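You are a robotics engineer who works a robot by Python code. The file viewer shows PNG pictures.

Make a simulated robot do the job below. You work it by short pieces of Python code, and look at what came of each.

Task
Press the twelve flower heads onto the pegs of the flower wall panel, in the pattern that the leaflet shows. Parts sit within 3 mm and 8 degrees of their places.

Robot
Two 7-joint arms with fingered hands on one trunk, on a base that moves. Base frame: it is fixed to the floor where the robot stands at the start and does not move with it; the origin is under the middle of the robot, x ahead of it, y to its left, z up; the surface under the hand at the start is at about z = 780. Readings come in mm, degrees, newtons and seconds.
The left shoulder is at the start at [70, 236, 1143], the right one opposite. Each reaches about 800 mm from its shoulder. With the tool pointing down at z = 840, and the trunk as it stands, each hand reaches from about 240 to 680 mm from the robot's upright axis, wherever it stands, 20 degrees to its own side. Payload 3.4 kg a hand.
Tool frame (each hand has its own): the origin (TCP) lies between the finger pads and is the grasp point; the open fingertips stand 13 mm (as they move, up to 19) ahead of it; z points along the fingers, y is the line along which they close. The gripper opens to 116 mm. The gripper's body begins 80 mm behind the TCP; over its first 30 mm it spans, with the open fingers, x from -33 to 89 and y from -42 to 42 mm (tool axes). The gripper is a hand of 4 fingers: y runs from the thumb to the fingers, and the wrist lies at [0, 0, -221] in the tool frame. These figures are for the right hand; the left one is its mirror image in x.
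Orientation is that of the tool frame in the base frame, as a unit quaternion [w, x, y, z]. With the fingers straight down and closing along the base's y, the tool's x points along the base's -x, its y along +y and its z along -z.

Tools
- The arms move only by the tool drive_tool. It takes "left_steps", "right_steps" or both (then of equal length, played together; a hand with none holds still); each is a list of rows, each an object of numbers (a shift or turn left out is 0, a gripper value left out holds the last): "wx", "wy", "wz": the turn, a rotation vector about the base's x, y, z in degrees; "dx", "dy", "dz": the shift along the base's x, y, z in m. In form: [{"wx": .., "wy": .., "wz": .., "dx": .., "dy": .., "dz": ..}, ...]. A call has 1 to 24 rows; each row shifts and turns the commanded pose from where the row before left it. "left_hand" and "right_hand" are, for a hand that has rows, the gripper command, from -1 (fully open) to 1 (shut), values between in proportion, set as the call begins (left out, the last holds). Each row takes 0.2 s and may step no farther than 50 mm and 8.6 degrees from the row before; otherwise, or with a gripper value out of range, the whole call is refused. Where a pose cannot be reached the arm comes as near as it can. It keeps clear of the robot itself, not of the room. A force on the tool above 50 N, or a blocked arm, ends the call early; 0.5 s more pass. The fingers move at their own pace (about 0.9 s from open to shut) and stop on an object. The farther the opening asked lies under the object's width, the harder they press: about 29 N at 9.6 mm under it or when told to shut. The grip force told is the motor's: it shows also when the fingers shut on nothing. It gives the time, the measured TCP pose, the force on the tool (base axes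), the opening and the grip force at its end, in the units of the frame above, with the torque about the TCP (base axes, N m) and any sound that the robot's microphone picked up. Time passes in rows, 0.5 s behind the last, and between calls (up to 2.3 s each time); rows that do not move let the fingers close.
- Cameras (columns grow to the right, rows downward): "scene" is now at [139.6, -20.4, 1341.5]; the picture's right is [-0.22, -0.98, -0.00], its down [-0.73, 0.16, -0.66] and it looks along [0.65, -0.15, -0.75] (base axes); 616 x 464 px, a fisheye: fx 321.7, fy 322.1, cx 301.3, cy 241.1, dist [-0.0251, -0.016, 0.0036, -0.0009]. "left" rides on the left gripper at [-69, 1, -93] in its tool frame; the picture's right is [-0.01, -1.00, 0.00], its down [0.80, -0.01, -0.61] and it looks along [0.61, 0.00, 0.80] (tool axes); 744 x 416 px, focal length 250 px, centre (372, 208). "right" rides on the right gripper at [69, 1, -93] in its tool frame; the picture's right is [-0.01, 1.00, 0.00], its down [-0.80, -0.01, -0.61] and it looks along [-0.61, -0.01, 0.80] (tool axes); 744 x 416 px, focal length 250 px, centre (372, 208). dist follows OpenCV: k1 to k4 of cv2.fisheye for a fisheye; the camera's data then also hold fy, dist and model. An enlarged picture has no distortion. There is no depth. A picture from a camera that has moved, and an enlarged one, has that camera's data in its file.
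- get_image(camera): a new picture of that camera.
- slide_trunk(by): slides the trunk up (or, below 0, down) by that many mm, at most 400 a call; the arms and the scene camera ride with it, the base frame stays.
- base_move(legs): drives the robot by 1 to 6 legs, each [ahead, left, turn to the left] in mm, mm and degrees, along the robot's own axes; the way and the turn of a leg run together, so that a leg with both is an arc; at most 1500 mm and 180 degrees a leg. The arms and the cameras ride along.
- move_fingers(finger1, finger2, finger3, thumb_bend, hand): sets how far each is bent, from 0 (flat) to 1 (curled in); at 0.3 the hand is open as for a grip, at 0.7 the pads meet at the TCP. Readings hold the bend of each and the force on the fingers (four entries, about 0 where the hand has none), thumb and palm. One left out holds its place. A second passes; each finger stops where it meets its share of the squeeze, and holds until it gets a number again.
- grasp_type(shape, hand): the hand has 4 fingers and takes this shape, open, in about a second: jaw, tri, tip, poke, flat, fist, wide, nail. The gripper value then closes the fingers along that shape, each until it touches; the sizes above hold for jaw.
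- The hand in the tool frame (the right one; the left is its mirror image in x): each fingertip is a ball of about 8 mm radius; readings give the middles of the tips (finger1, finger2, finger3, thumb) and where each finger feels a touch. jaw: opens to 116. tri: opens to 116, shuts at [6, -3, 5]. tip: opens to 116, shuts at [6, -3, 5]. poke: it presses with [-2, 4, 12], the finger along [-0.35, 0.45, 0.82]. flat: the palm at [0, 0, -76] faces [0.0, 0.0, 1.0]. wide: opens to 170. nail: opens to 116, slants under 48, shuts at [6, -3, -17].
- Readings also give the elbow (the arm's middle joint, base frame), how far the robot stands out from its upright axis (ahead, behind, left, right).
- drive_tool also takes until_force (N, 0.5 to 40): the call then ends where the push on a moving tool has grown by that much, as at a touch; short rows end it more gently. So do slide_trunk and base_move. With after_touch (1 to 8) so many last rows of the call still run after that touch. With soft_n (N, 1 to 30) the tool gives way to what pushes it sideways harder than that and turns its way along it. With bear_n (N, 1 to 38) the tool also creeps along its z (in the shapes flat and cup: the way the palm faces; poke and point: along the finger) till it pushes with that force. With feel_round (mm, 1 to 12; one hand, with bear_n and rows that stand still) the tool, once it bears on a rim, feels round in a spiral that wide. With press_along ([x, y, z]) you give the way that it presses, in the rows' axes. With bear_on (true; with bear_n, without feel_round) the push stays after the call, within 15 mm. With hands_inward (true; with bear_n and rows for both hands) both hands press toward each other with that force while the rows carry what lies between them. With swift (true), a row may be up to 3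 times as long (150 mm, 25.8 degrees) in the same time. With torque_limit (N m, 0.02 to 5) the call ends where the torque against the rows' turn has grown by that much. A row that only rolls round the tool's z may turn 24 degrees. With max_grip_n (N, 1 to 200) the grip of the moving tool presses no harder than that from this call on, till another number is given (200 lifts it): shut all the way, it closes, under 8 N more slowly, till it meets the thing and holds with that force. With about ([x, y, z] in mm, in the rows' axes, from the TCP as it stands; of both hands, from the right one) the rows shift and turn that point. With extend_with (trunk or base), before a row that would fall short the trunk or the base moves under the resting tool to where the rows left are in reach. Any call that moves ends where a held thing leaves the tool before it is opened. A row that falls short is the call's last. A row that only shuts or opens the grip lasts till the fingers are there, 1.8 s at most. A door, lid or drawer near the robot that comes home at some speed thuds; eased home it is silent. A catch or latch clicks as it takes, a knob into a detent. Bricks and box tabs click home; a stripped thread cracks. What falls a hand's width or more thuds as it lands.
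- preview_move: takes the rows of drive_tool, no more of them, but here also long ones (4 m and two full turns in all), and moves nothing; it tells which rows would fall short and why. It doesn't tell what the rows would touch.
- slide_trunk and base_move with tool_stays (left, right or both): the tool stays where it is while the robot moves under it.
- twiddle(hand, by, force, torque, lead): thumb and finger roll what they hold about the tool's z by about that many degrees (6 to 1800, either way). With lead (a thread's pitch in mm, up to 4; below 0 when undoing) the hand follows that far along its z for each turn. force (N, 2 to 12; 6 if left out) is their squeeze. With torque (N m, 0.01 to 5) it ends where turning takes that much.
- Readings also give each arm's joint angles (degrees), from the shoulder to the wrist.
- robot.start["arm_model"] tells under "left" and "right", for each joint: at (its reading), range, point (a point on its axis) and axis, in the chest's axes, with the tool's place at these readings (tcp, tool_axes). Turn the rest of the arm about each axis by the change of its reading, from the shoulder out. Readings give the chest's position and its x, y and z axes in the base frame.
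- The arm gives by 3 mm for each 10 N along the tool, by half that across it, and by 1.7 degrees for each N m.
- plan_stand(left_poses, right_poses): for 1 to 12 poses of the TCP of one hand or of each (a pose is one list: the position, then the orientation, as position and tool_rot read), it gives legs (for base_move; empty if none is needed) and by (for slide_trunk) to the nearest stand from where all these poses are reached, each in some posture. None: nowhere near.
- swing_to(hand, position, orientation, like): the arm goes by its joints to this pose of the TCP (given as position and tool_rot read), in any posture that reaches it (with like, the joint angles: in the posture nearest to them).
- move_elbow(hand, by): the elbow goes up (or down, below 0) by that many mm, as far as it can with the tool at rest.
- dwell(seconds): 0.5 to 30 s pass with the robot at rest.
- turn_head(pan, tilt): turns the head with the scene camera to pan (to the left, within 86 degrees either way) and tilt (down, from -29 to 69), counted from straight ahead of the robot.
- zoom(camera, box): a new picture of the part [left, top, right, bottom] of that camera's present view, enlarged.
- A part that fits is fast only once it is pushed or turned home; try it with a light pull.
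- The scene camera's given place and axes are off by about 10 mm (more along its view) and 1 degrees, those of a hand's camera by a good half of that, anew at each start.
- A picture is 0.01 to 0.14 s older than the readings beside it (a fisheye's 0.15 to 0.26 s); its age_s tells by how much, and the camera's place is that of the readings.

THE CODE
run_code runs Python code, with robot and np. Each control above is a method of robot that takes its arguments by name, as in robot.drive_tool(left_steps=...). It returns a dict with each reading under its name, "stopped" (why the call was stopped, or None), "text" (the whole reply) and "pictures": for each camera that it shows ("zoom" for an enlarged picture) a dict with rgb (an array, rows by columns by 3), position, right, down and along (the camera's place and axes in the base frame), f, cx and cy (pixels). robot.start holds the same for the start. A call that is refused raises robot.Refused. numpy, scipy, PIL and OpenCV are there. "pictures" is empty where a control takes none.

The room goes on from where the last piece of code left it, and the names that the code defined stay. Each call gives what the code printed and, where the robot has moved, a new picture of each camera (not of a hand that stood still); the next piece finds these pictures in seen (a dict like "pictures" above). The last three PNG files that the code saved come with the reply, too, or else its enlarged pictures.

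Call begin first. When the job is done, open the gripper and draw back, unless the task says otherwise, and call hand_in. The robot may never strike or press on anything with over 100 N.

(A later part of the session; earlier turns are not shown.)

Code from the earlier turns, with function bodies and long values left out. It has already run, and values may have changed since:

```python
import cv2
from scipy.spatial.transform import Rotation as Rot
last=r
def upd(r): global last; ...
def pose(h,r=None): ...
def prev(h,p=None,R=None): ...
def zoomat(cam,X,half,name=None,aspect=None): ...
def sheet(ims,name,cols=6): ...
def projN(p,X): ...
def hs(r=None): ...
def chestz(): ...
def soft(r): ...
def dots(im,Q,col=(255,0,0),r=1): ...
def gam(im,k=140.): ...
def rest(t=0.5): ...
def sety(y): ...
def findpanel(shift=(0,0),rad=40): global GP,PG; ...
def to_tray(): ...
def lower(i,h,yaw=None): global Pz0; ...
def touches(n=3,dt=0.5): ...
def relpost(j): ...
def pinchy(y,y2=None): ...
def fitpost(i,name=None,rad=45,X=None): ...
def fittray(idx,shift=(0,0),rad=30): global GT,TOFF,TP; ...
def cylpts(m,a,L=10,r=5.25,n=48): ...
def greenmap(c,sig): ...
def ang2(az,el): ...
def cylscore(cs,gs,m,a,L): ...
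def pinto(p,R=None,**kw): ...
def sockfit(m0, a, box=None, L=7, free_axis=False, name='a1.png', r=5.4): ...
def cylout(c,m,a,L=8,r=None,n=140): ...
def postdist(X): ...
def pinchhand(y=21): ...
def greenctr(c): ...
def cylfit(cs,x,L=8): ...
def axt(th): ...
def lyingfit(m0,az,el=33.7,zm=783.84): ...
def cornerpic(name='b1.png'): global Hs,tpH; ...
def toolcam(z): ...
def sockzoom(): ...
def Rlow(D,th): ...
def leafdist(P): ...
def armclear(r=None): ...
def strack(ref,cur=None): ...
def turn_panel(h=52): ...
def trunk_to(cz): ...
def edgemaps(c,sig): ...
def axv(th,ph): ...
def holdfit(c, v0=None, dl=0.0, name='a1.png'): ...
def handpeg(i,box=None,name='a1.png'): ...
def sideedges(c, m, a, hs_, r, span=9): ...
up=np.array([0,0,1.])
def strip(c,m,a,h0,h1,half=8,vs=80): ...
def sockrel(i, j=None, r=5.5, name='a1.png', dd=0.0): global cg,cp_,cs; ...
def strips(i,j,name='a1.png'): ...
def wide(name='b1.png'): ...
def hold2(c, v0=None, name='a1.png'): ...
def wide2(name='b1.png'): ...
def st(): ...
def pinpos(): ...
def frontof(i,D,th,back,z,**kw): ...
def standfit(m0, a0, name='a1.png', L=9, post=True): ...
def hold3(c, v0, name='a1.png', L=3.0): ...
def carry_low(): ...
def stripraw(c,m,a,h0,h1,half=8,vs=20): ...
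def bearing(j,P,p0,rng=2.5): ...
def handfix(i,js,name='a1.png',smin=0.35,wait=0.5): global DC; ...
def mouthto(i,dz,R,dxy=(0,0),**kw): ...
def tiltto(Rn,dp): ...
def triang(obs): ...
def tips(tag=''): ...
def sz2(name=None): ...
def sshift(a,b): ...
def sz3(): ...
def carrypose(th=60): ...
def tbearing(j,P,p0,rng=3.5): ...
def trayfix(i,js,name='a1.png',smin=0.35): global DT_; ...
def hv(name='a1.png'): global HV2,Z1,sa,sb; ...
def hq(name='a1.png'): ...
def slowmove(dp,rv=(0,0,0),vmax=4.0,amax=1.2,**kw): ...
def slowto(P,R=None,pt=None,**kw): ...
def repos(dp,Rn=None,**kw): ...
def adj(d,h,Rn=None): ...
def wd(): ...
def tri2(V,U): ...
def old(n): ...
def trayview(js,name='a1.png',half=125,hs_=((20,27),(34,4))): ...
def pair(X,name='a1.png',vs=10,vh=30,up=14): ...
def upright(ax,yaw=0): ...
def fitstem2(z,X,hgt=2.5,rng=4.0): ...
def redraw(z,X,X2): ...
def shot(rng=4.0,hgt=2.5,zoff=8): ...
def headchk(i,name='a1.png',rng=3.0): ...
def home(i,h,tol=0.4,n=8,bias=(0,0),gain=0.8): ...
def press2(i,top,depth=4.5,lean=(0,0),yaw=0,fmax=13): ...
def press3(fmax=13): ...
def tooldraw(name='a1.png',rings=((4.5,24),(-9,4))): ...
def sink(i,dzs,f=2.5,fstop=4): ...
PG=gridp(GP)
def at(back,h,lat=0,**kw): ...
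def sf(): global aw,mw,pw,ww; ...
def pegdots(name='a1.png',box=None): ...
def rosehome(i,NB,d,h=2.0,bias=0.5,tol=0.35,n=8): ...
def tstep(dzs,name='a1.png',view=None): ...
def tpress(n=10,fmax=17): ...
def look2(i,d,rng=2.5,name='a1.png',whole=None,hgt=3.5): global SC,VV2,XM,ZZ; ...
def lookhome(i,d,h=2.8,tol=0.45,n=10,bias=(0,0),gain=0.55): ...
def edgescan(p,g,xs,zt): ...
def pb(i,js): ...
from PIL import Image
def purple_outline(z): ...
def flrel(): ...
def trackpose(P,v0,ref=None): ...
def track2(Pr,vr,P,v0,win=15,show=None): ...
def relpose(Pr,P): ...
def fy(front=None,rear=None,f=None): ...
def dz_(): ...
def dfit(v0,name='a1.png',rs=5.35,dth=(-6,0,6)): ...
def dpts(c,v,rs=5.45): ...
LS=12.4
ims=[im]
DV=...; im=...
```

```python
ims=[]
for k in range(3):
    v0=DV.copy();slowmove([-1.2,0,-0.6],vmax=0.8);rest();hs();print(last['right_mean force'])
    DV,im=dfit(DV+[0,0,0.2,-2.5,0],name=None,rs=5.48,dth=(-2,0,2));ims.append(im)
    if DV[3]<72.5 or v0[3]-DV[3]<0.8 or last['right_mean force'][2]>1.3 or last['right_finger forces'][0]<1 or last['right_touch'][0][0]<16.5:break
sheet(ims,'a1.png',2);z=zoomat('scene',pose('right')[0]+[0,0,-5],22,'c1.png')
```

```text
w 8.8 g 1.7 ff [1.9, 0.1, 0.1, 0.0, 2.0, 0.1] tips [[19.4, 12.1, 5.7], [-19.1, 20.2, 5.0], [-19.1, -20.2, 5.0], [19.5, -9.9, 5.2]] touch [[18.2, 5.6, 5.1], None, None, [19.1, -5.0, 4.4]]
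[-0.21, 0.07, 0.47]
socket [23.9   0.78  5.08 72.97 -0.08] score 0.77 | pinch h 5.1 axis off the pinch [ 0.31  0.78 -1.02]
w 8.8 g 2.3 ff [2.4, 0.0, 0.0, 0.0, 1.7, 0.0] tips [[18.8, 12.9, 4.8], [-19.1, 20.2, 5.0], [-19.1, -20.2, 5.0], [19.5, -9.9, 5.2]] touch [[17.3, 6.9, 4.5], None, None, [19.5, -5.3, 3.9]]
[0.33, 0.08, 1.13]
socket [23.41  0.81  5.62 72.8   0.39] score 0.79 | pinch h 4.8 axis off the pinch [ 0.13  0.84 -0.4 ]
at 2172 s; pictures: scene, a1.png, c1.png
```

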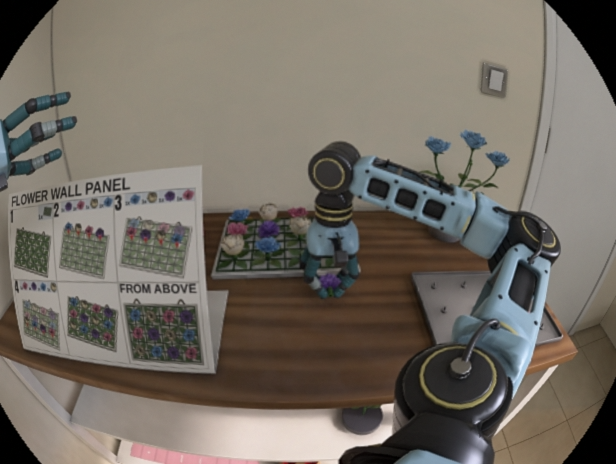

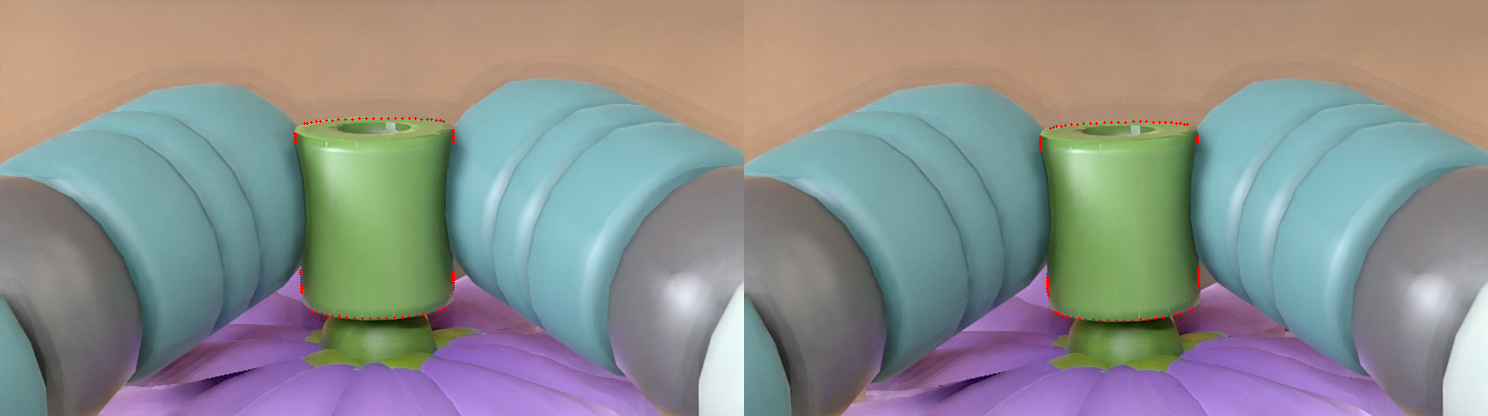

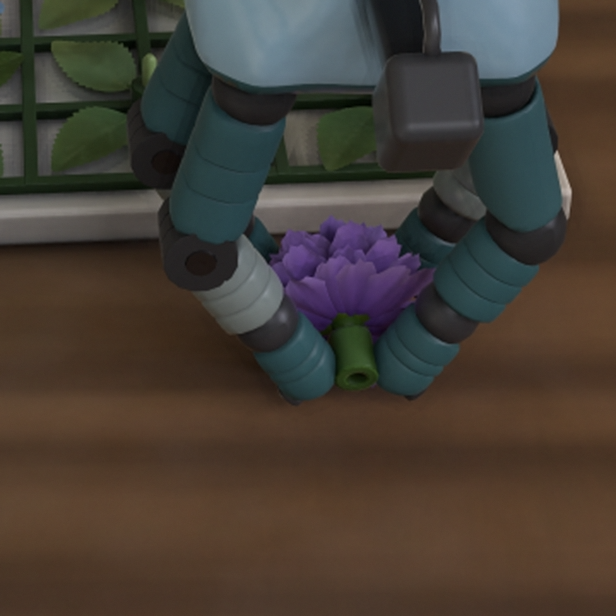

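```python
for y in(18.5,17.3,16.2):
    fy(None,y);f=last['right_finger forces']
    if max(f[1],f[2])>0.25:break
DV,im=dfit(DV,name=None,rs=5.48,dth=(-2,0,2));ims=[im]
for dz in(2,6,20):
    soft(upd(robot.slide_trunk(by=float(dz))));rest();hs();DV,im=dfit(DV,name=None,rs=5.48,dth=(-2,0,2,4));ims.append(im)
    if last['right_finger forces'][0]<1:break
sheet(ims,'a1.png',2);z=zoomat('scene',pose('right')[0]+[0,0,-5],22,'c1.png');print(chestz(),pose('right')[0],pose('left')[0])
```

```text
w 8.8 g 2.1 ff [2.0, 0.0, 0.0, 0.1, 2.0, 0.0] tips [[19.2, 11.6, 4.3], [-19.1, 20.2, 5.0], [-19.1, -20.2, 5.0], [18.9, -12.4, 4.2]] touch [[18.2, 6.1, 4.9], None, None, [19.0, -4.2, 3.7]]
w 8.5 g 2.2 ff [2.3, 0.0, 0.0, 0.0, 2.6, 0.0] tips [[19.0, 12.8, 5.7], [-18.4, 17.3, 4.7], [-18.2, -18.9, 5.2], [18.9, -11.1, 4.2]] touch [[18.9, 6.0, 4.9], None, None, [19.1, -4.2, 4.0]]
w 9.0 g 1.8 ff [2.1, 0.0, 0.3, 0.0, 1.7, 0.1] tips [[19.0, 12.8, 5.7], [-19.1, 17.3, 4.3], [-19.7, -16.9, 5.2], [18.7, -10.7, 4.8]] touch [[18.4, 6.1, 4.6], None, None, [19.5, -4.7, 4.0]]
socket [23.5   0.72  5.11 72.77  0.62] score 0.80 | pinch h 4.7 axis off the pinch [ 0.29  0.77 -0.89]
w 9.0 g 1.7 ff [1.8, 0.0, 0.1, 0.1, 1.5, 0.0] tips [[18.7, 11.9, 5.2], [-19.1, 17.3, 4.3], [-19.7, -16.9, 5.2], [18.7, -10.7, 4.8]] touch [[17.7, 5.3, 4.8], None, None, [19.0, -5.3, 3.5]]
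socket [23.8   0.71  4.89 72.91  0.72] score 0.79 | pinch h 5.0 axis off the pinch [ 0.37  0.77 -1.16]
w 9.0 g 1.7 ff [1.8, 0.1, 0.4, 0.0, 1.5, 0.0] tips [[18.7, 11.9, 5.2], [-19.1, 17.3, 4.3], [-19.7, -16.9, 5.2], [18.7, -10.7, 4.8]] touch [[18.3, 6.3, 4.8], None, None, [19.4, -5.3, 3.6]]
socket [23.85  0.71  4.8  72.92  0.78] score 0.80 | pinch h 5.0 axis off the pinch [ 0.4   0.77 -1.26]
w 9.0 g 1.5 ff [1.8, 0.0, 0.3, 0.1, 1.6, 0.1] tips [[18.7, 11.9, 5.2], [-19.1, 17.3, 4.3], [-19.7, -16.9, 5.2], [18.7, -10.7, 4.8]] touch [[17.7, 6.5, 5.0], None, None, [18.8, -5.4, 4.1]]
socket [23.85  0.7   4.85 72.92  0.79] score 0.80 | pinch h 5.0 axis off the pinch [ 0.38  0.77 -1.21]
973.7 [598.3  40.7 832.9] [ 516.4  417.2 1172.6]
at 2179 s; pictures: scene, right, left, a1.png, c1.png
```

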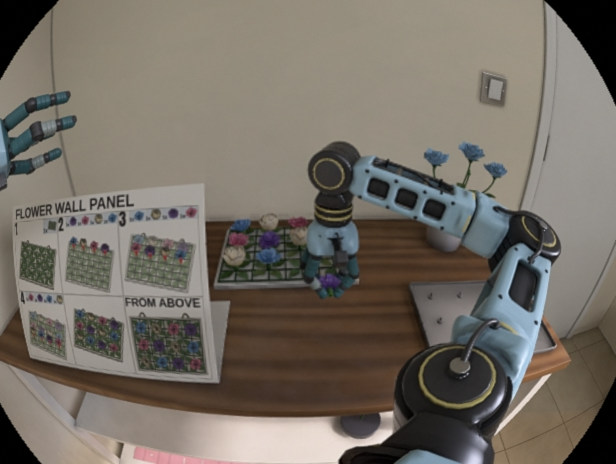

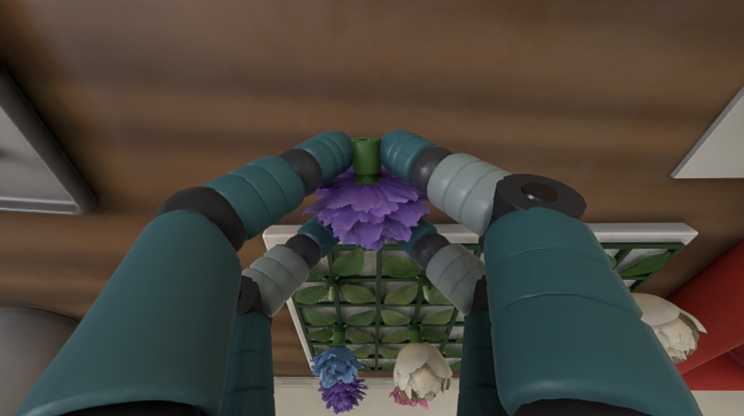

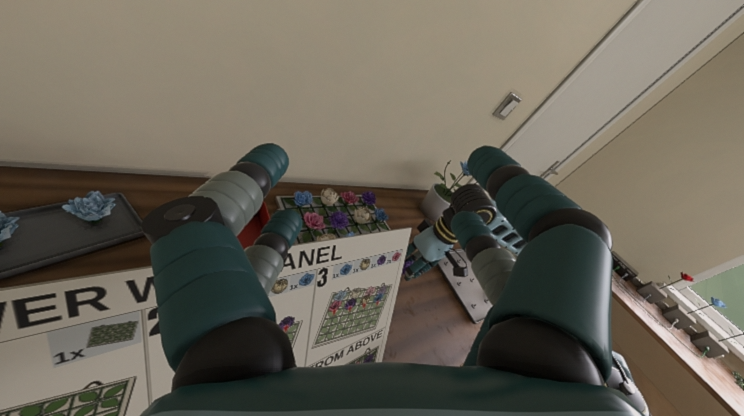

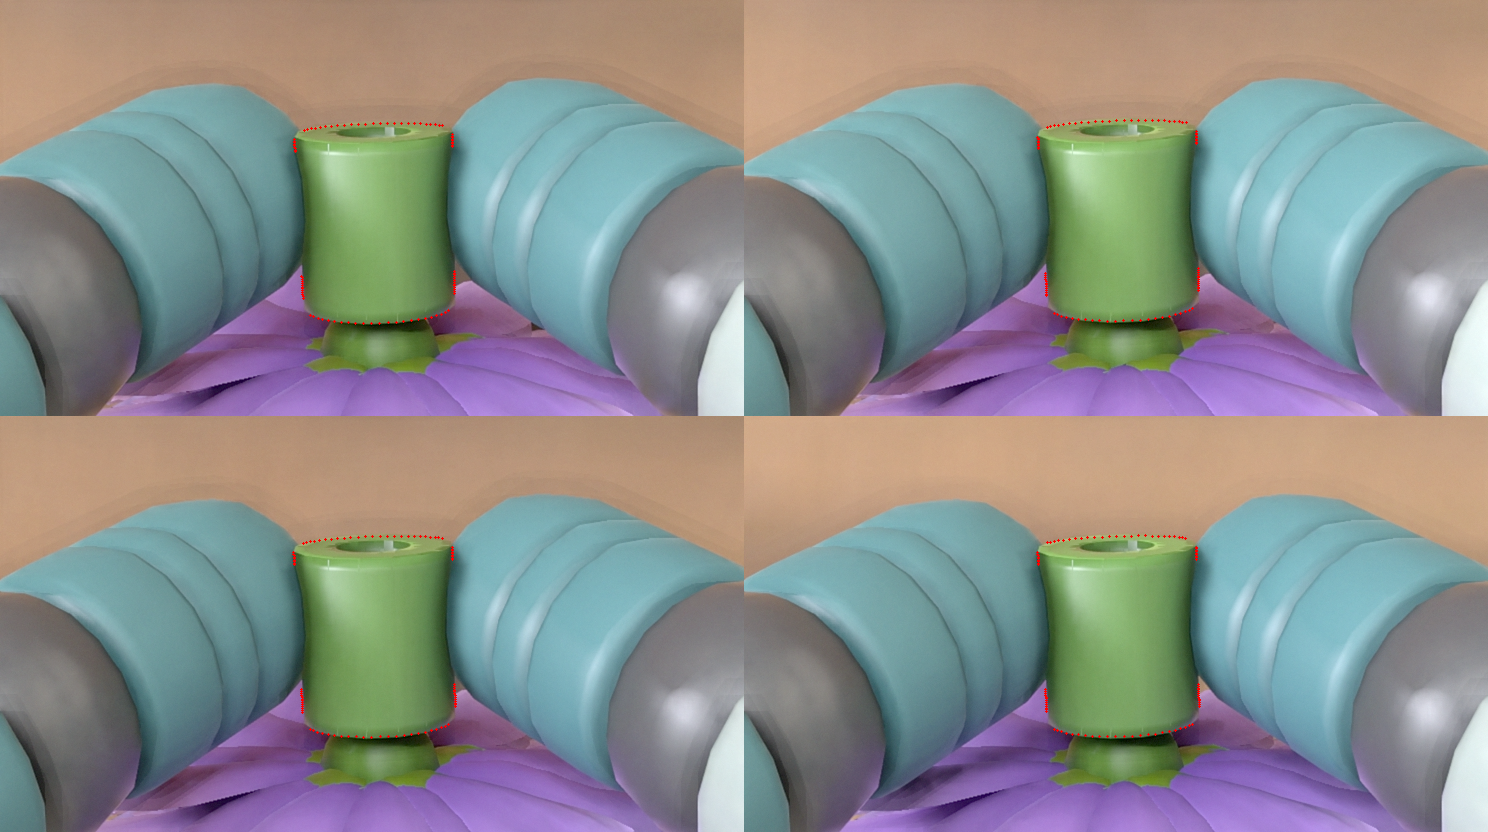

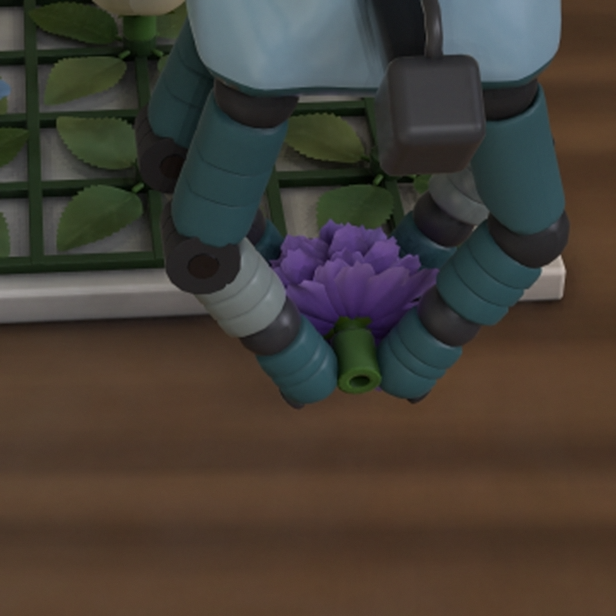

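```python
soft(upd(robot.slide_trunk(by=12.)))
soft(upd(robot.slide_trunk(by=260.,tool_stays='right')));hs();armclear();print(chestz(),pose('right')[0])
DV,im=dfit(DV,name='a1.png',rs=5.48,dth=(-2,0,2,4))
sb=np.array([23.55,0.72,5.6])
for D in(15,25,33):
    R=Rlow(D,70);print(D,prev('right',np.array([620,45,850])-R.apply(sb),R)[:200].replace('\n',' '));print(D,prev('right',PG[10]-R.apply(sb),R)[:200].replace('\n',' '))
```

```text
w 8.7 g 1.2 ff [1.5, 0.0, 0.2, 0.0, 1.4, 0.0] tips [[18.7, 11.9, 5.2], [-19.1, 17.3, 4.3], [-19.7, -16.9, 5.2], [18.7, -10.7, 4.8]] touch [[18.8, 6.4, 6.5], None, None, [19.7, -5.1, 4.9]]
   elbow [ 469.3 -179.8 1241.9] wrist [ 598.   39. 1067.] forearm-leaflet 183 joints [60.0, 95.4, -95.0, 107.9, 80.8, -55.8, -23.3]
1244.6 [597.8  39.8 845.8]
socket [24.08  0.69  4.58 73.03  1.52] score 0.73 | pinch h 5.1 axis off the pinch [ 0.49  0.82 -1.52]
15 every row is in reach right fingertips at the last pose, as now bent (base frame): [[618.0, 56.0, 854.0], [629.0, 64.0, 889.0], [638.0, 31.0, 889.0], [624.0, 33.0, 854.0]]
15 every row is in reach right fingertips at the last pose, as now bent (base frame): [[698.0, 93.0, 817.0], [709.0, 102.0, 852.0], [718.0, 69.0, 852.0], [704.0, 71.0, 817.0]]
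25 every row is in reach right fingertips at the last pose, as now bent (base frame): [[616.0, 55.0, 854.0], [626.0, 65.0, 889.0], [640.0, 35.0, 889.0], [626.0, 34.0, 854.0]]
25 every row is in reach right fingertips at the last pose, as now bent (base frame): [[697.0, 92.0, 817.0], [707.0, 102.0, 852.0], [721.0, 72.0, 852.0], [707.0, 71.0, 817.0]]
33 every row is in reach right fingertips at the last pose, as now bent (base frame): [[615.0, 54.0, 854.0], [623.0, 66.0, 889.0], [641.0, 37.0, 889.0], [627.0, 35.0, 854.0]]
33 every row is in reach right fingertips at the last pose, as now bent (base frame): [[696.0, 92.0, 817.0], [704.0, 104.0, 852.0], [722.0, 75.0, 852.0], [708.0, 73.0, 817.0]]
at 2184 s; pictures: scene, right, left, a1.png
```

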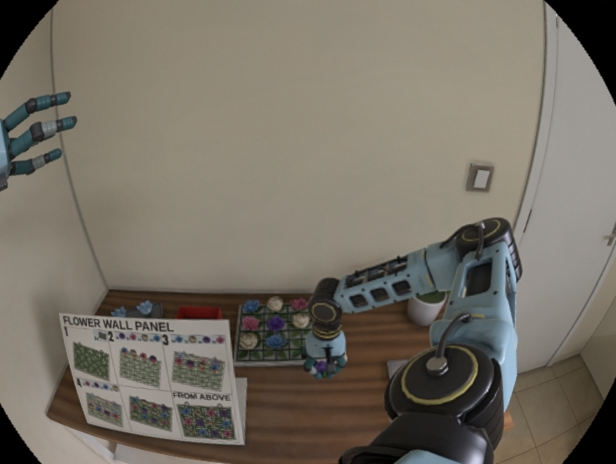

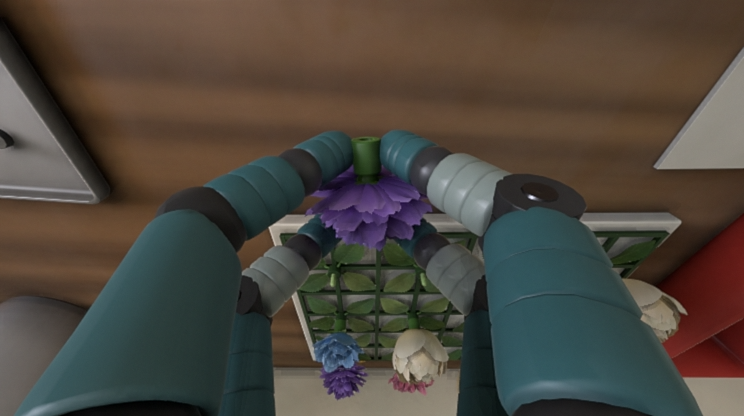

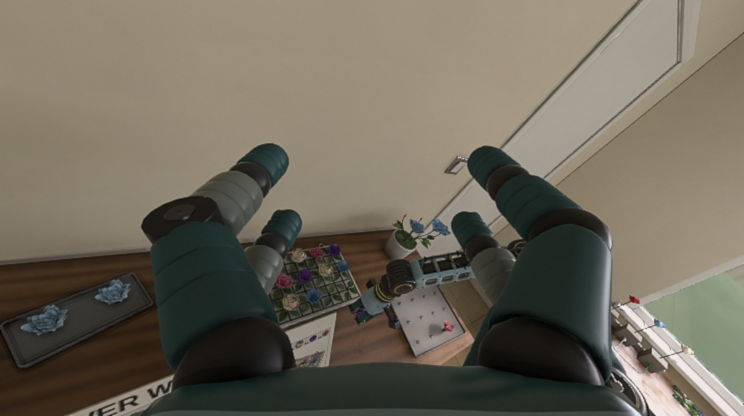

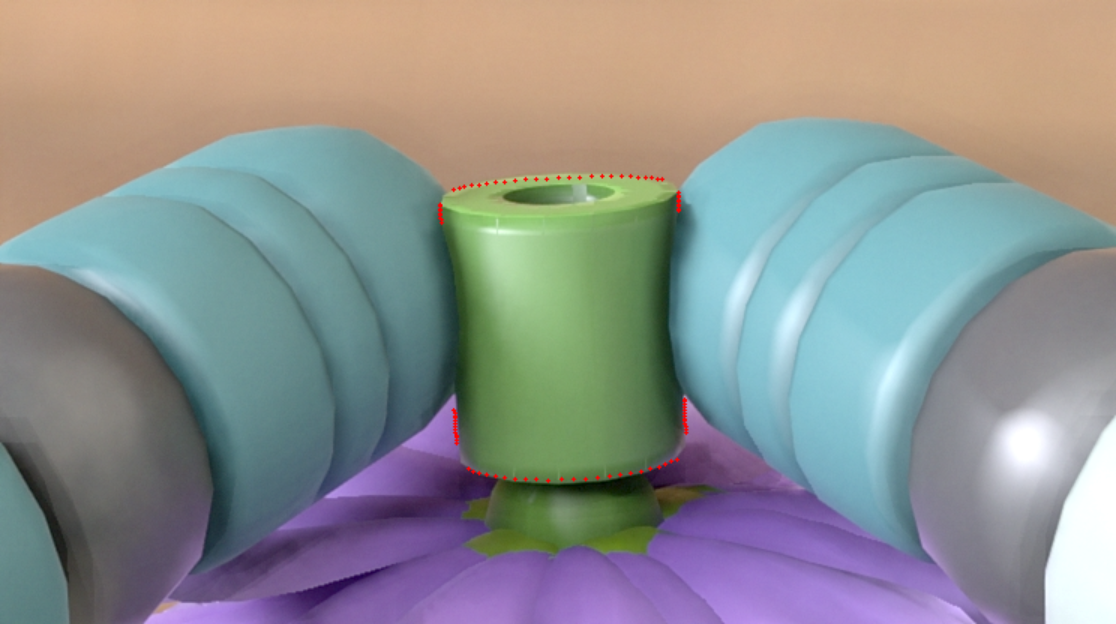

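```python
def dpts(c,v,rs=5.45):
    ci=np.linspace(0,2*np.pi,60,endpoint=False);m=v[:3];a=axv(v[3],v[4]);e=c['position']-m;e1=np.cross(a,e);e1/=np.linalg.norm(e1);e2=np.cross(e1,a);P=[];T=[]
    ring=lambda h,r,k:(m+h*a+r*(np.cos(k)[:,None]*e1+np.sin(k)[:,None]*e2),-np.sin(k)[:,None]*e1+np.cos(k)[:,None]*e2)
    for h,r,k in [(0,5.1,ci[33:58]),(LS,5.35,ci[4:27]),(0.3,2.5,ci[::2])]:
        p,t=ring(h,r,k);P.append(p);T.append(t)
    for s in(-1,1):
        hh=np.r_[np.linspace(0.5,1.3,9),np.linspace(10,LS-0.8,13)];P.append(m+hh[:,None]*a+s*rs*e1);T.append(np.tile(a,(22,1)))
    P=np.vstack(P);T=np.vstack(T);Q=projN(c,P);D=projN(c,P+0.1*T)-Q;D/=np.linalg.norm(D,axis=1)[:,None];return Q,np.c_[D[:,1],-D[:,0]]
DV,im=dfit([23.6,0.7,5.5,76,1.5],name=None,rs=5.5,dth=(-2,0,2));ims=[im]
for D,th,P in((12,35,[610,43,848]),(25,69,[620,45,848])):
    slowto(P,Rlow(D,th),pt=sb,amax=1.6);hs();armclear();DV,im=dfit(DV,name=None,rs=5.5,dth=(-2,0,2));ims.append(im)
    if last['right_finger forces'][0]<0.9:break
sheet(ims,'a1.png',2)
```

```text
socket [23.76  0.66  5.14 76.51  1.49] score 0.75 | pinch h 5.0 axis off the pinch [ 0.17  0.79 -0.63]
w 8.7 g 1.9 ff [1.4, 0.0, 0.0, 0.1, 1.4, 0.1] tips [[18.7, 11.9, 5.2], [-19.1, 17.3, 4.3], [-19.7, -16.9, 5.2], [18.7, -10.7, 4.8]] touch [[17.8, 6.0, 5.8], None, None, [18.9, -4.6, 4.7]]
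   elbow [ 454.7 -204.9 1256.9] wrist [ 502.   19. 1047.] forearm-leaflet 216 joints [55.4, 101.7, -102.3, 125.9, 17.6, -48.8, 14.3]
socket [24.    0.62  4.72 77.32  1.63] score 0.74 | pinch h 5.2 axis off the pinch [ 0.25  0.77 -1.02]
w 8.6 g 1.3 ff [1.5, 0.0, 0.1, 0.1, 1.4, 0.0] tips [[18.7, 11.9, 5.2], [-19.1, 17.3, 4.3], [-19.7, -16.9, 5.2], [18.7, -10.7, 4.8]] touch [[18.2, 6.0, 6.2], None, None, [19.3, -5.3, 4.4]]
   elbow [ 472.1 -182.4 1222. ] wrist [437. -42. 953.] forearm-leaflet 276 joints [47.1, 91.8, -120.3, 118.8, -48.2, -70.6, 56.3]
socket [24.04  0.59  4.65 76.7   1.33] score 0.77 | pinch h 5.2 axis off the pinch [ 0.29  0.71 -1.14]
at 2201 s; pictures: scene, right, a1.png
```

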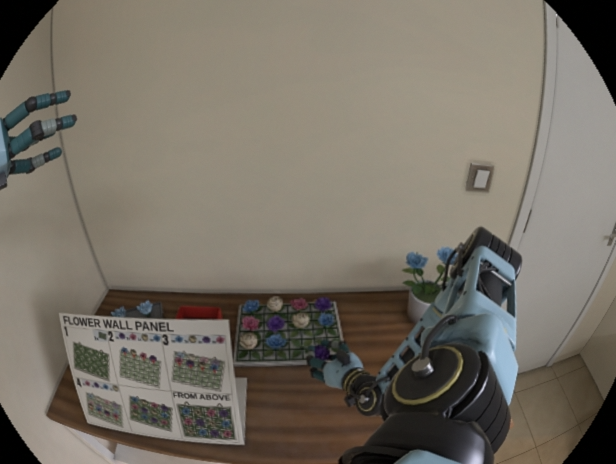

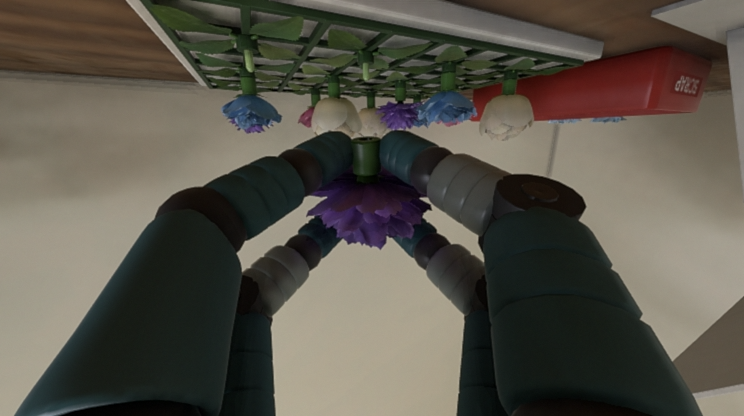

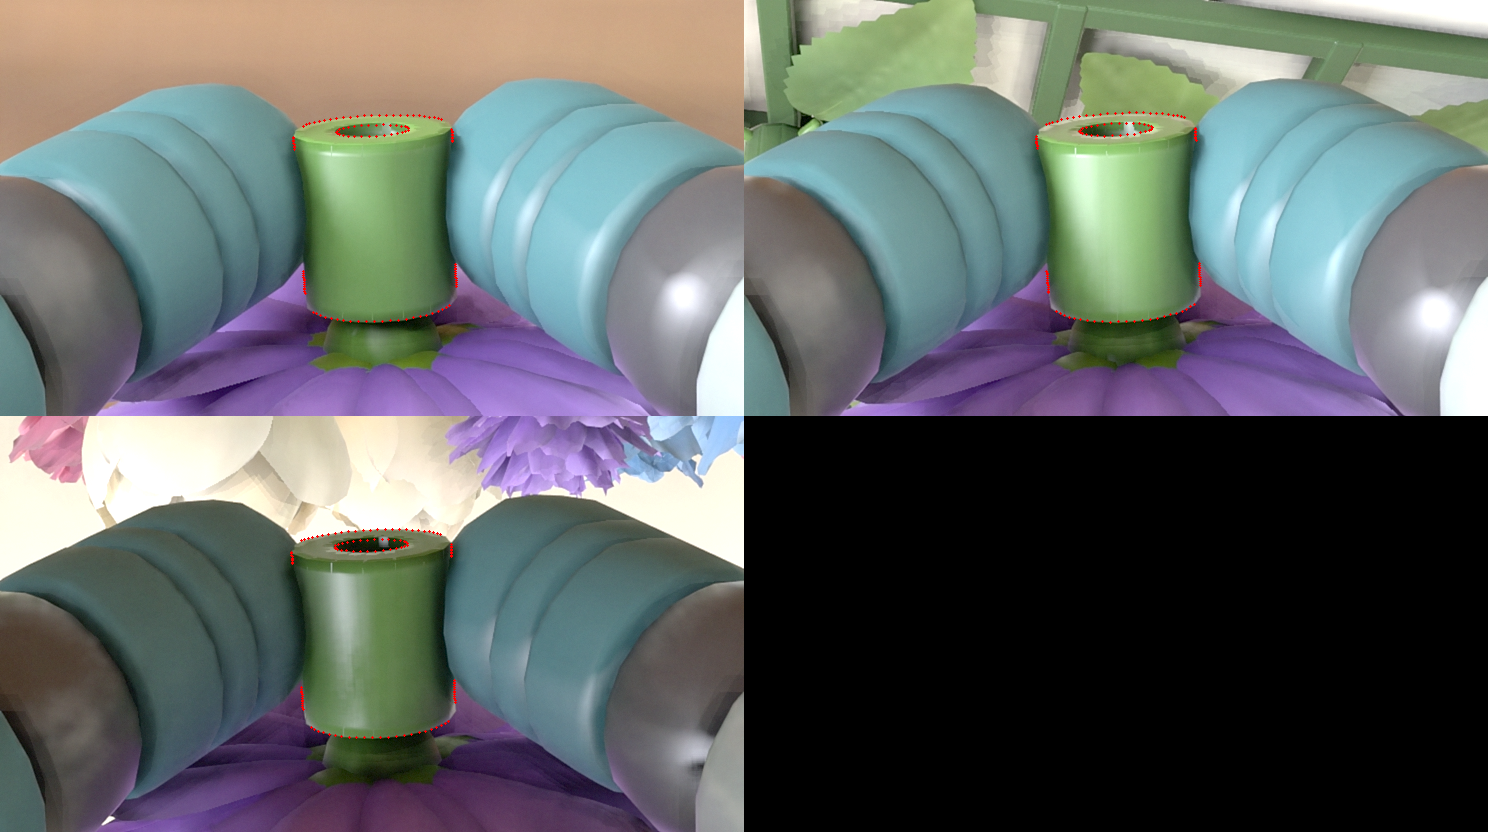

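```python
i=10;DP=25;dv=ang2(DP,0);nv=np.cross(up,dv);DC=np.array([1.0,1.8,1.0])
sb=DV[:3].copy();sa=axv(DV[3],DV[4])
R0=Rlow(DP,71);a=R0.apply(sa);R10=Rot.from_rotvec(dv*(a@nv)*0.8)*R0;print(R10.apply(sa)@dv,R10.apply(sa)@nv)
slowto(PG[i]-DC+[0,0,20],R10,pt=sb,vmax=3.5);rest();hs();armclear()
DV,im=dfit(DV,name=None,rs=5.5,dth=(-2,0,2))
c=sockzoom();im=gam(c['rgb'],110.);im=cv2.resize(im[60:400,200:544],None,fx=2.5,fy=2.5,interpolation=cv2.INTER_CUBIC);dots(im,(cylout(c,DV[:3],axv(DV[3],DV[4]),12,r=5.52)[0][::2]-[200,60])*2.5);Image.fromarray(im).save('b1.png')
pegdots()
```

```text
0.0992299463335418 0.004739272345545003
w 8.6 g 1.4 ff [1.5, 0.1, 0.1, 0.1, 1.4, 0.1] tips [[18.7, 11.9, 5.2], [-19.1, 17.3, 4.3], [-19.7, -16.9, 5.2], [18.7, -10.7, 4.8]] touch [[17.9, 6.4, 5.6], None, None, [19.1, -5.8, 5.3]]
   elbow [ 488.7 -149.9 1198.7] wrist [513.  -8. 927.] forearm-leaflet 228 joints [49.7, 83.6, -114.5, 102.4, -44.0, -61.2, 59.5]
socket [24.04  0.6   4.67 76.86  1.26] score 0.76 | pinch h 5.2 axis off the pinch [ 0.28  0.72 -1.11]
cam rel pinch [-88.9 -38.7  -9. ]
at 2210 s; pictures: scene, right, b1.png, a1.png
```

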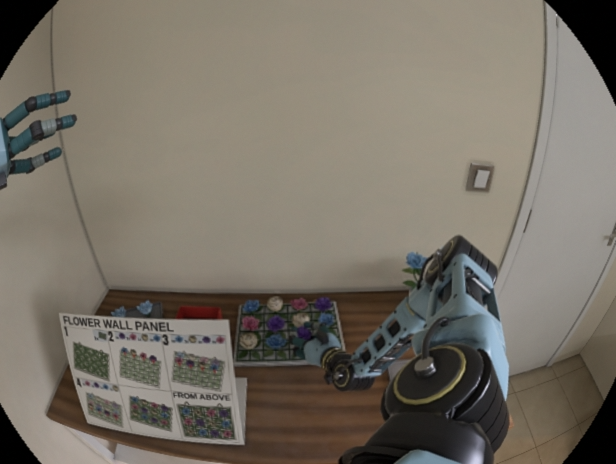

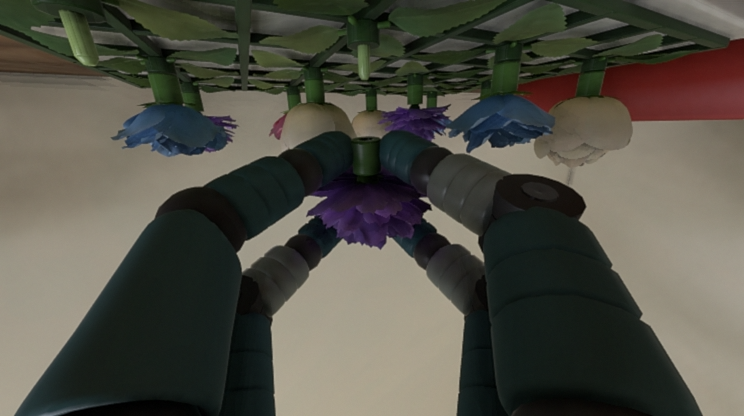

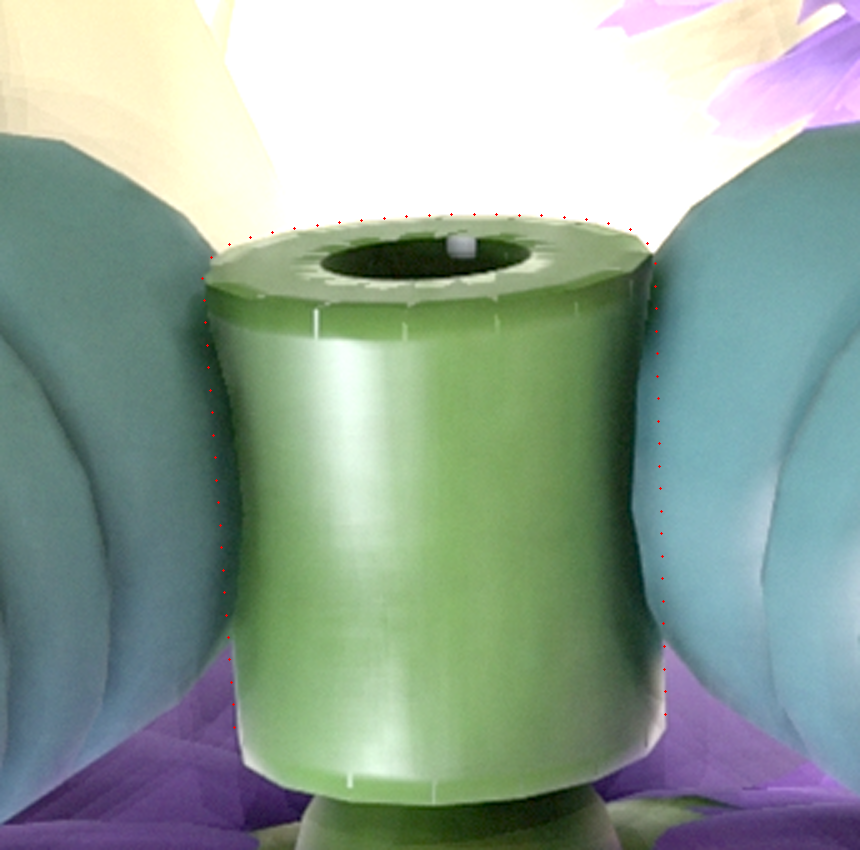

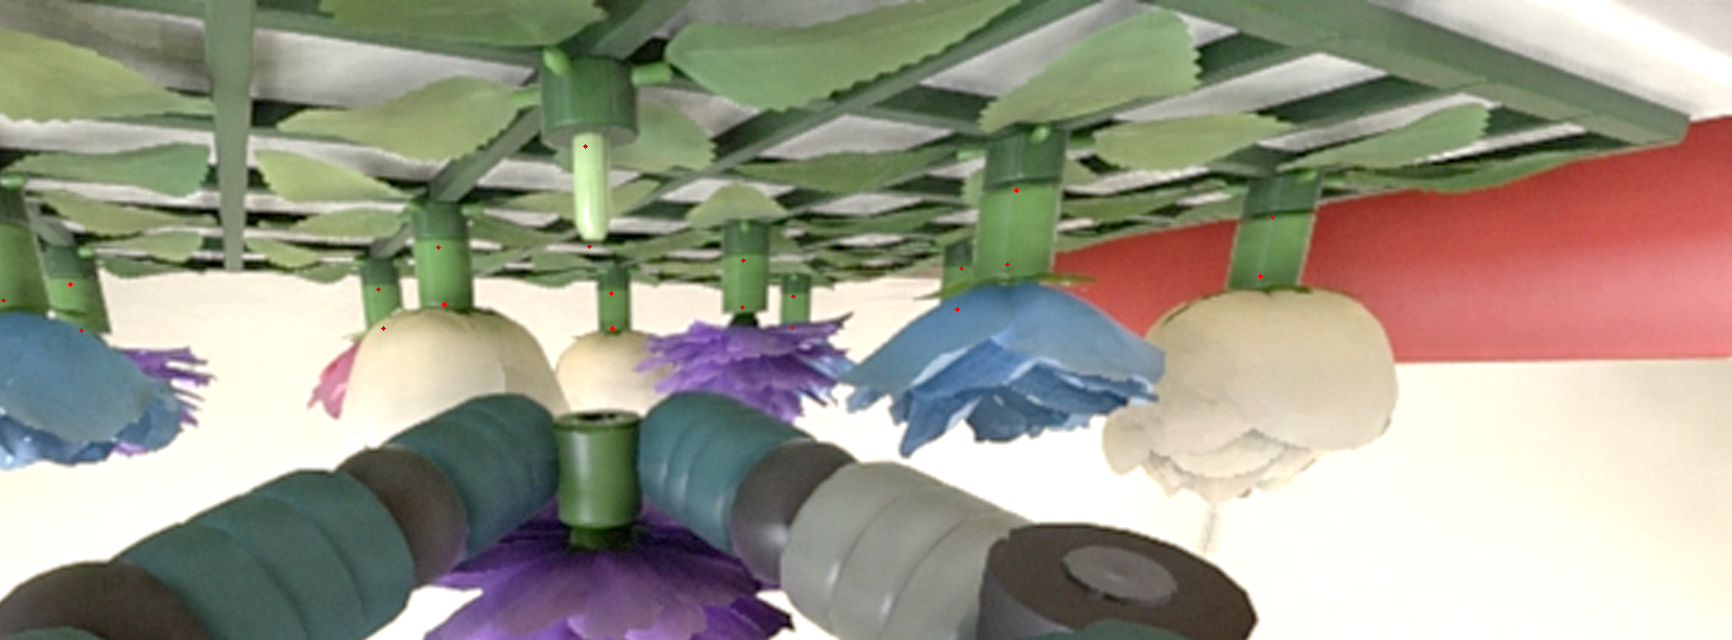

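```python
sb=np.array([23.65,0.6,5.5]);DC[2]=2.0;NB=[9,8,5,6,7,11,1]
soft(upd(robot.slide_trunk(by=-13.)));hs()
d=handfix(10,NB,name='b1.png')
print(last['right_mean force']);wide('c1.png')
```

```text
w 8.6 g 1.7 ff [1.5, 0.0, 0.0, 0.1, 1.4, 0.0] tips [[18.7, 11.9, 5.2], [-19.1, 17.3, 4.3], [-19.7, -16.9, 5.2], [18.7, -10.7, 4.8]] touch [[18.0, 6.8, 6.6], None, None, [18.3, -4.1, 5.2]]
   bearings [(10, -0.28, 0.91), (9, 0.1, 0.92), (8, 0.66, 1.0), (5, 0.16, 0.95), (6, -0.2, 0.95), (7, -0.3, 0.93), (11, -0.68, 0.79), (1, 0.2, 0.66)] res [-0.04  0.11 -0.05 -0.02 -0.01 -0.08  0.05  0.02] e [ 0.36  0.87 -0.34] tops [-0.4, None, None, None, None, None, -0.6, None]
   MOUTH rel tip [ 0.26 -0.75  5.94] along -0.08 left -0.79 DC [1.5  2.37 2.4 ]
[-0.51, 0.15, 0.45]
at 2211 s; pictures: scene, right, left, b1.png, c1.png
```

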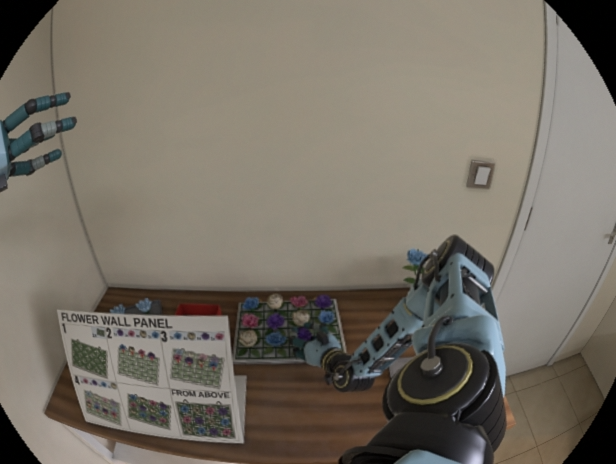

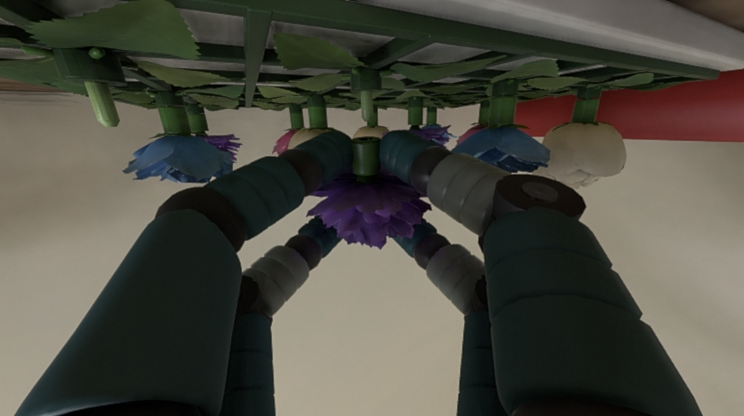

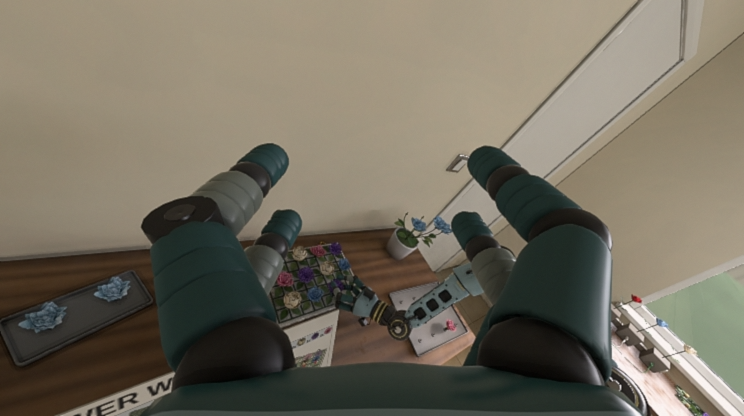

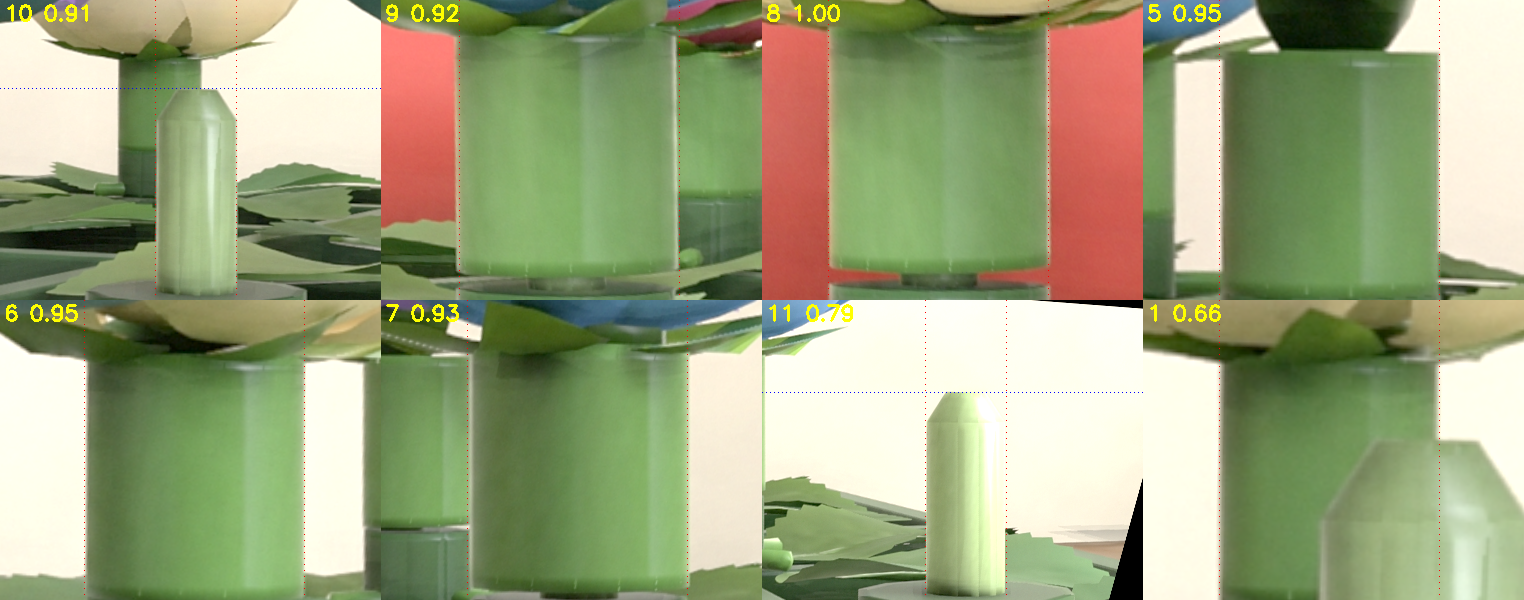

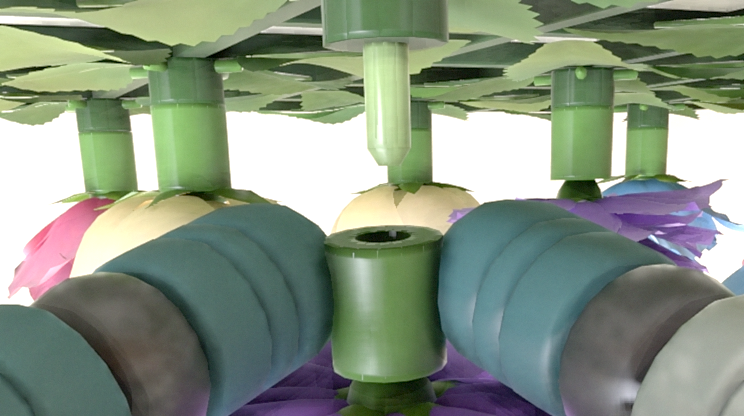

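```python
d=rosehome(10,NB,d,h=2.8,bias=1.0);hs();print(last['right_mean force'])
DV,im=dfit(DV,name='a1.png',rs=5.5,dth=(-2,0,2))
```

```text
bearings [(10, -0.08, 0.83), (9, -0.34, 0.93), (8, -0.2, 1.0), (5, 0.06, 0.89), (6, 0.24, 0.9), (7, 0.6, 0.89), (11, 0.56, 0.71), (1, 0.34, 0.42)] res [-0.01  0.05 -0.03 -0.03  0.    0.01 -0.   -0.02] e [-0.86 -0.   -0.27] tops [0.8, None, None, None, None, None, 0.55, None]
   MOUTH rel tip [1.07 1.   3.43] along 1.38 left 0.49 DC [0.75 2.13 1.6 ]
   bearings [(10, 0.28, 0.88), (9, 0.3, 0.97), (8, 0.5, 1.0), (5, 0.5, 0.93), (6, 0.4, 0.94), (7, 0.64, 0.94), (11, 0.24, 0.78), (1, -0.54, 0.44)] res [ 0.    0.03 -0.09 -0.06  0.   -0.24  0.03  1.1 ] e [ 0.   -0.12 -0.18] tops [-0.3, None, None, None, None, None, -0.55, None]
   MOUTH rel tip [1.29 0.15 3.28] along 1.24 left -0.38 DC [0.82 1.85 1.9 ]
   bearings [(10, 0.12, 0.87), (9, 0.2, 0.97), (8, 0.46, 1.0), (5, 0.46, 0.92), (6, 0.4, 0.93), (7, 0.74, 0.95), (11, 0.28, 0.77), (1, 0.8, 0.36)] res [-0.02  0.02  0.01  0.02  0.04 -0.16  0.06 -0.02] e [-0.35  0.19 -0.44] tops [-0.6, None, None, None, None, None, -0.85, None]
   MOUTH rel tip [0.45 0.5  3.17] along 0.61 left 0.27 DC [0.65 1.66 2.5 ]
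   bearings [(10, -0.46, 0.88), (9, -0.56, 0.93), (8, -0.36, 0.99), (5, -0.34, 0.93), (6, -0.3, 0.91), (7, 0.14, 0.94), (11, -0.02, 0.69), (1, -1.3, 0.47)] res [ 0.    0.03 -0.11 -0.06  0.01 -0.16  0.02  1.03] e [-0.63  0.35 -0.12] tops [0.95, None, None, None, None, None, 0.75, None]
   MOUTH rel tip [ 0.66 -0.23  2.1 ] along 0.51 left -0.48 DC [0.08 1.9  1.55]
   bearings [(10, 0.52, 0.89), (9, 1.1, 0.97), (8, 1.6, 1.0), (5, 1.04, 0.95), (6, 0.46, 0.96), (7, 0.16, 0.94), (11, -0.42, 0.82), (1, -0.2, 0.4)] res [-0.    0.04 -0.12 -0.07  0.01 -0.22  0.03  1.15] e [ 1.2   0.23 -0.26] tops [2.7, None, None, None, None, None, -1.15, None]
   MOUTH rel tip [ 1.01 -0.01 -0.62] along 0.92 left -0.41 DC [ 1.38  1.91 -1.15]
   bearings [(10, -0.18, 0.62), (9, 0.1, 0.98), (8, 0.5, 1.0), (5, 0.2, 0.94), (6, -0.1, 0.95), (7, 0.06, 0.94), (11, -0.38, 0.51), (1, 0.26, 0.67)] res [-0.03  0.05 -0.03 -0.03  0.05 -0.17  0.06  0.04] e [ 0.11  0.62 -0.32] tops [-2.65, None, None, None, None, None, -2.95, None]
   MOUTH rel tip [1.45 0.27 5.9 ] along 1.43 left -0.35 DC [1.62 2.24 1.5 ]
   bearings [(10, 0.06, 0.79), (9, -0.44, 0.97), (8, -0.54, 1.0), (5, -0.04, 0.87), (6, 0.3, 0.89), (7, 0.8, 0.89), (11, 0.84, 0.7), (1, 0.3, 0.45)] res [-0.02  0.03  0.01 -0.    0.03 -0.    0.01 -0.08] e [-1.07 -0.36 -0.13] tops [2.5, None, None, None, None, None, -0.85, None]
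   MOUTH rel tip [-0.19  1.25  0.29] along 0.31 left 1.23 DC [ 0.61  1.76 -1.  ]
   bearings [(10, 1.72, 0.58), (9, 2.06, 0.97), (8, 2.3, 1.0), (5, 2.14, 0.95), (6, 1.7, 0.96), (7, 1.06, 0.95), (11, 0.62, 0.49), (1, 2.2, 0.62)] res [-0.02  0.05 -0.02 -0.01 -0.    0.01  0.01 -0.03] e [ 1.45 -0.95 -0.28] tops [2.75, None, None, None, None, None, -0.15, None]
   MOUTH rel tip [ 1.31  0.5  -0.7 ] along 1.40 left -0.04 DC [ 2.17  0.57 -3.75]
not converged
w 8.6 g 1.7 ff [1.5, 0.0, 0.1, 0.0, 1.4, 0.0] tips [[18.7, 11.9, 5.2], [-19.1, 17.3, 4.3], [-19.7, -16.9, 5.2], [18.7, -10.7, 4.8]] touch [[18.4, 6.3, 6.0], None, None, [20.2, -4.9, 4.2]]
[0.05, 0.03, -0.14]
socket [23.99  0.59  4.75 76.95  1.33] score 0.76 | pinch h 5.2 axis off the pinch [ 0.25  0.71 -1.02]
at 2222 s; pictures: scene, b1.png, a1.png
```

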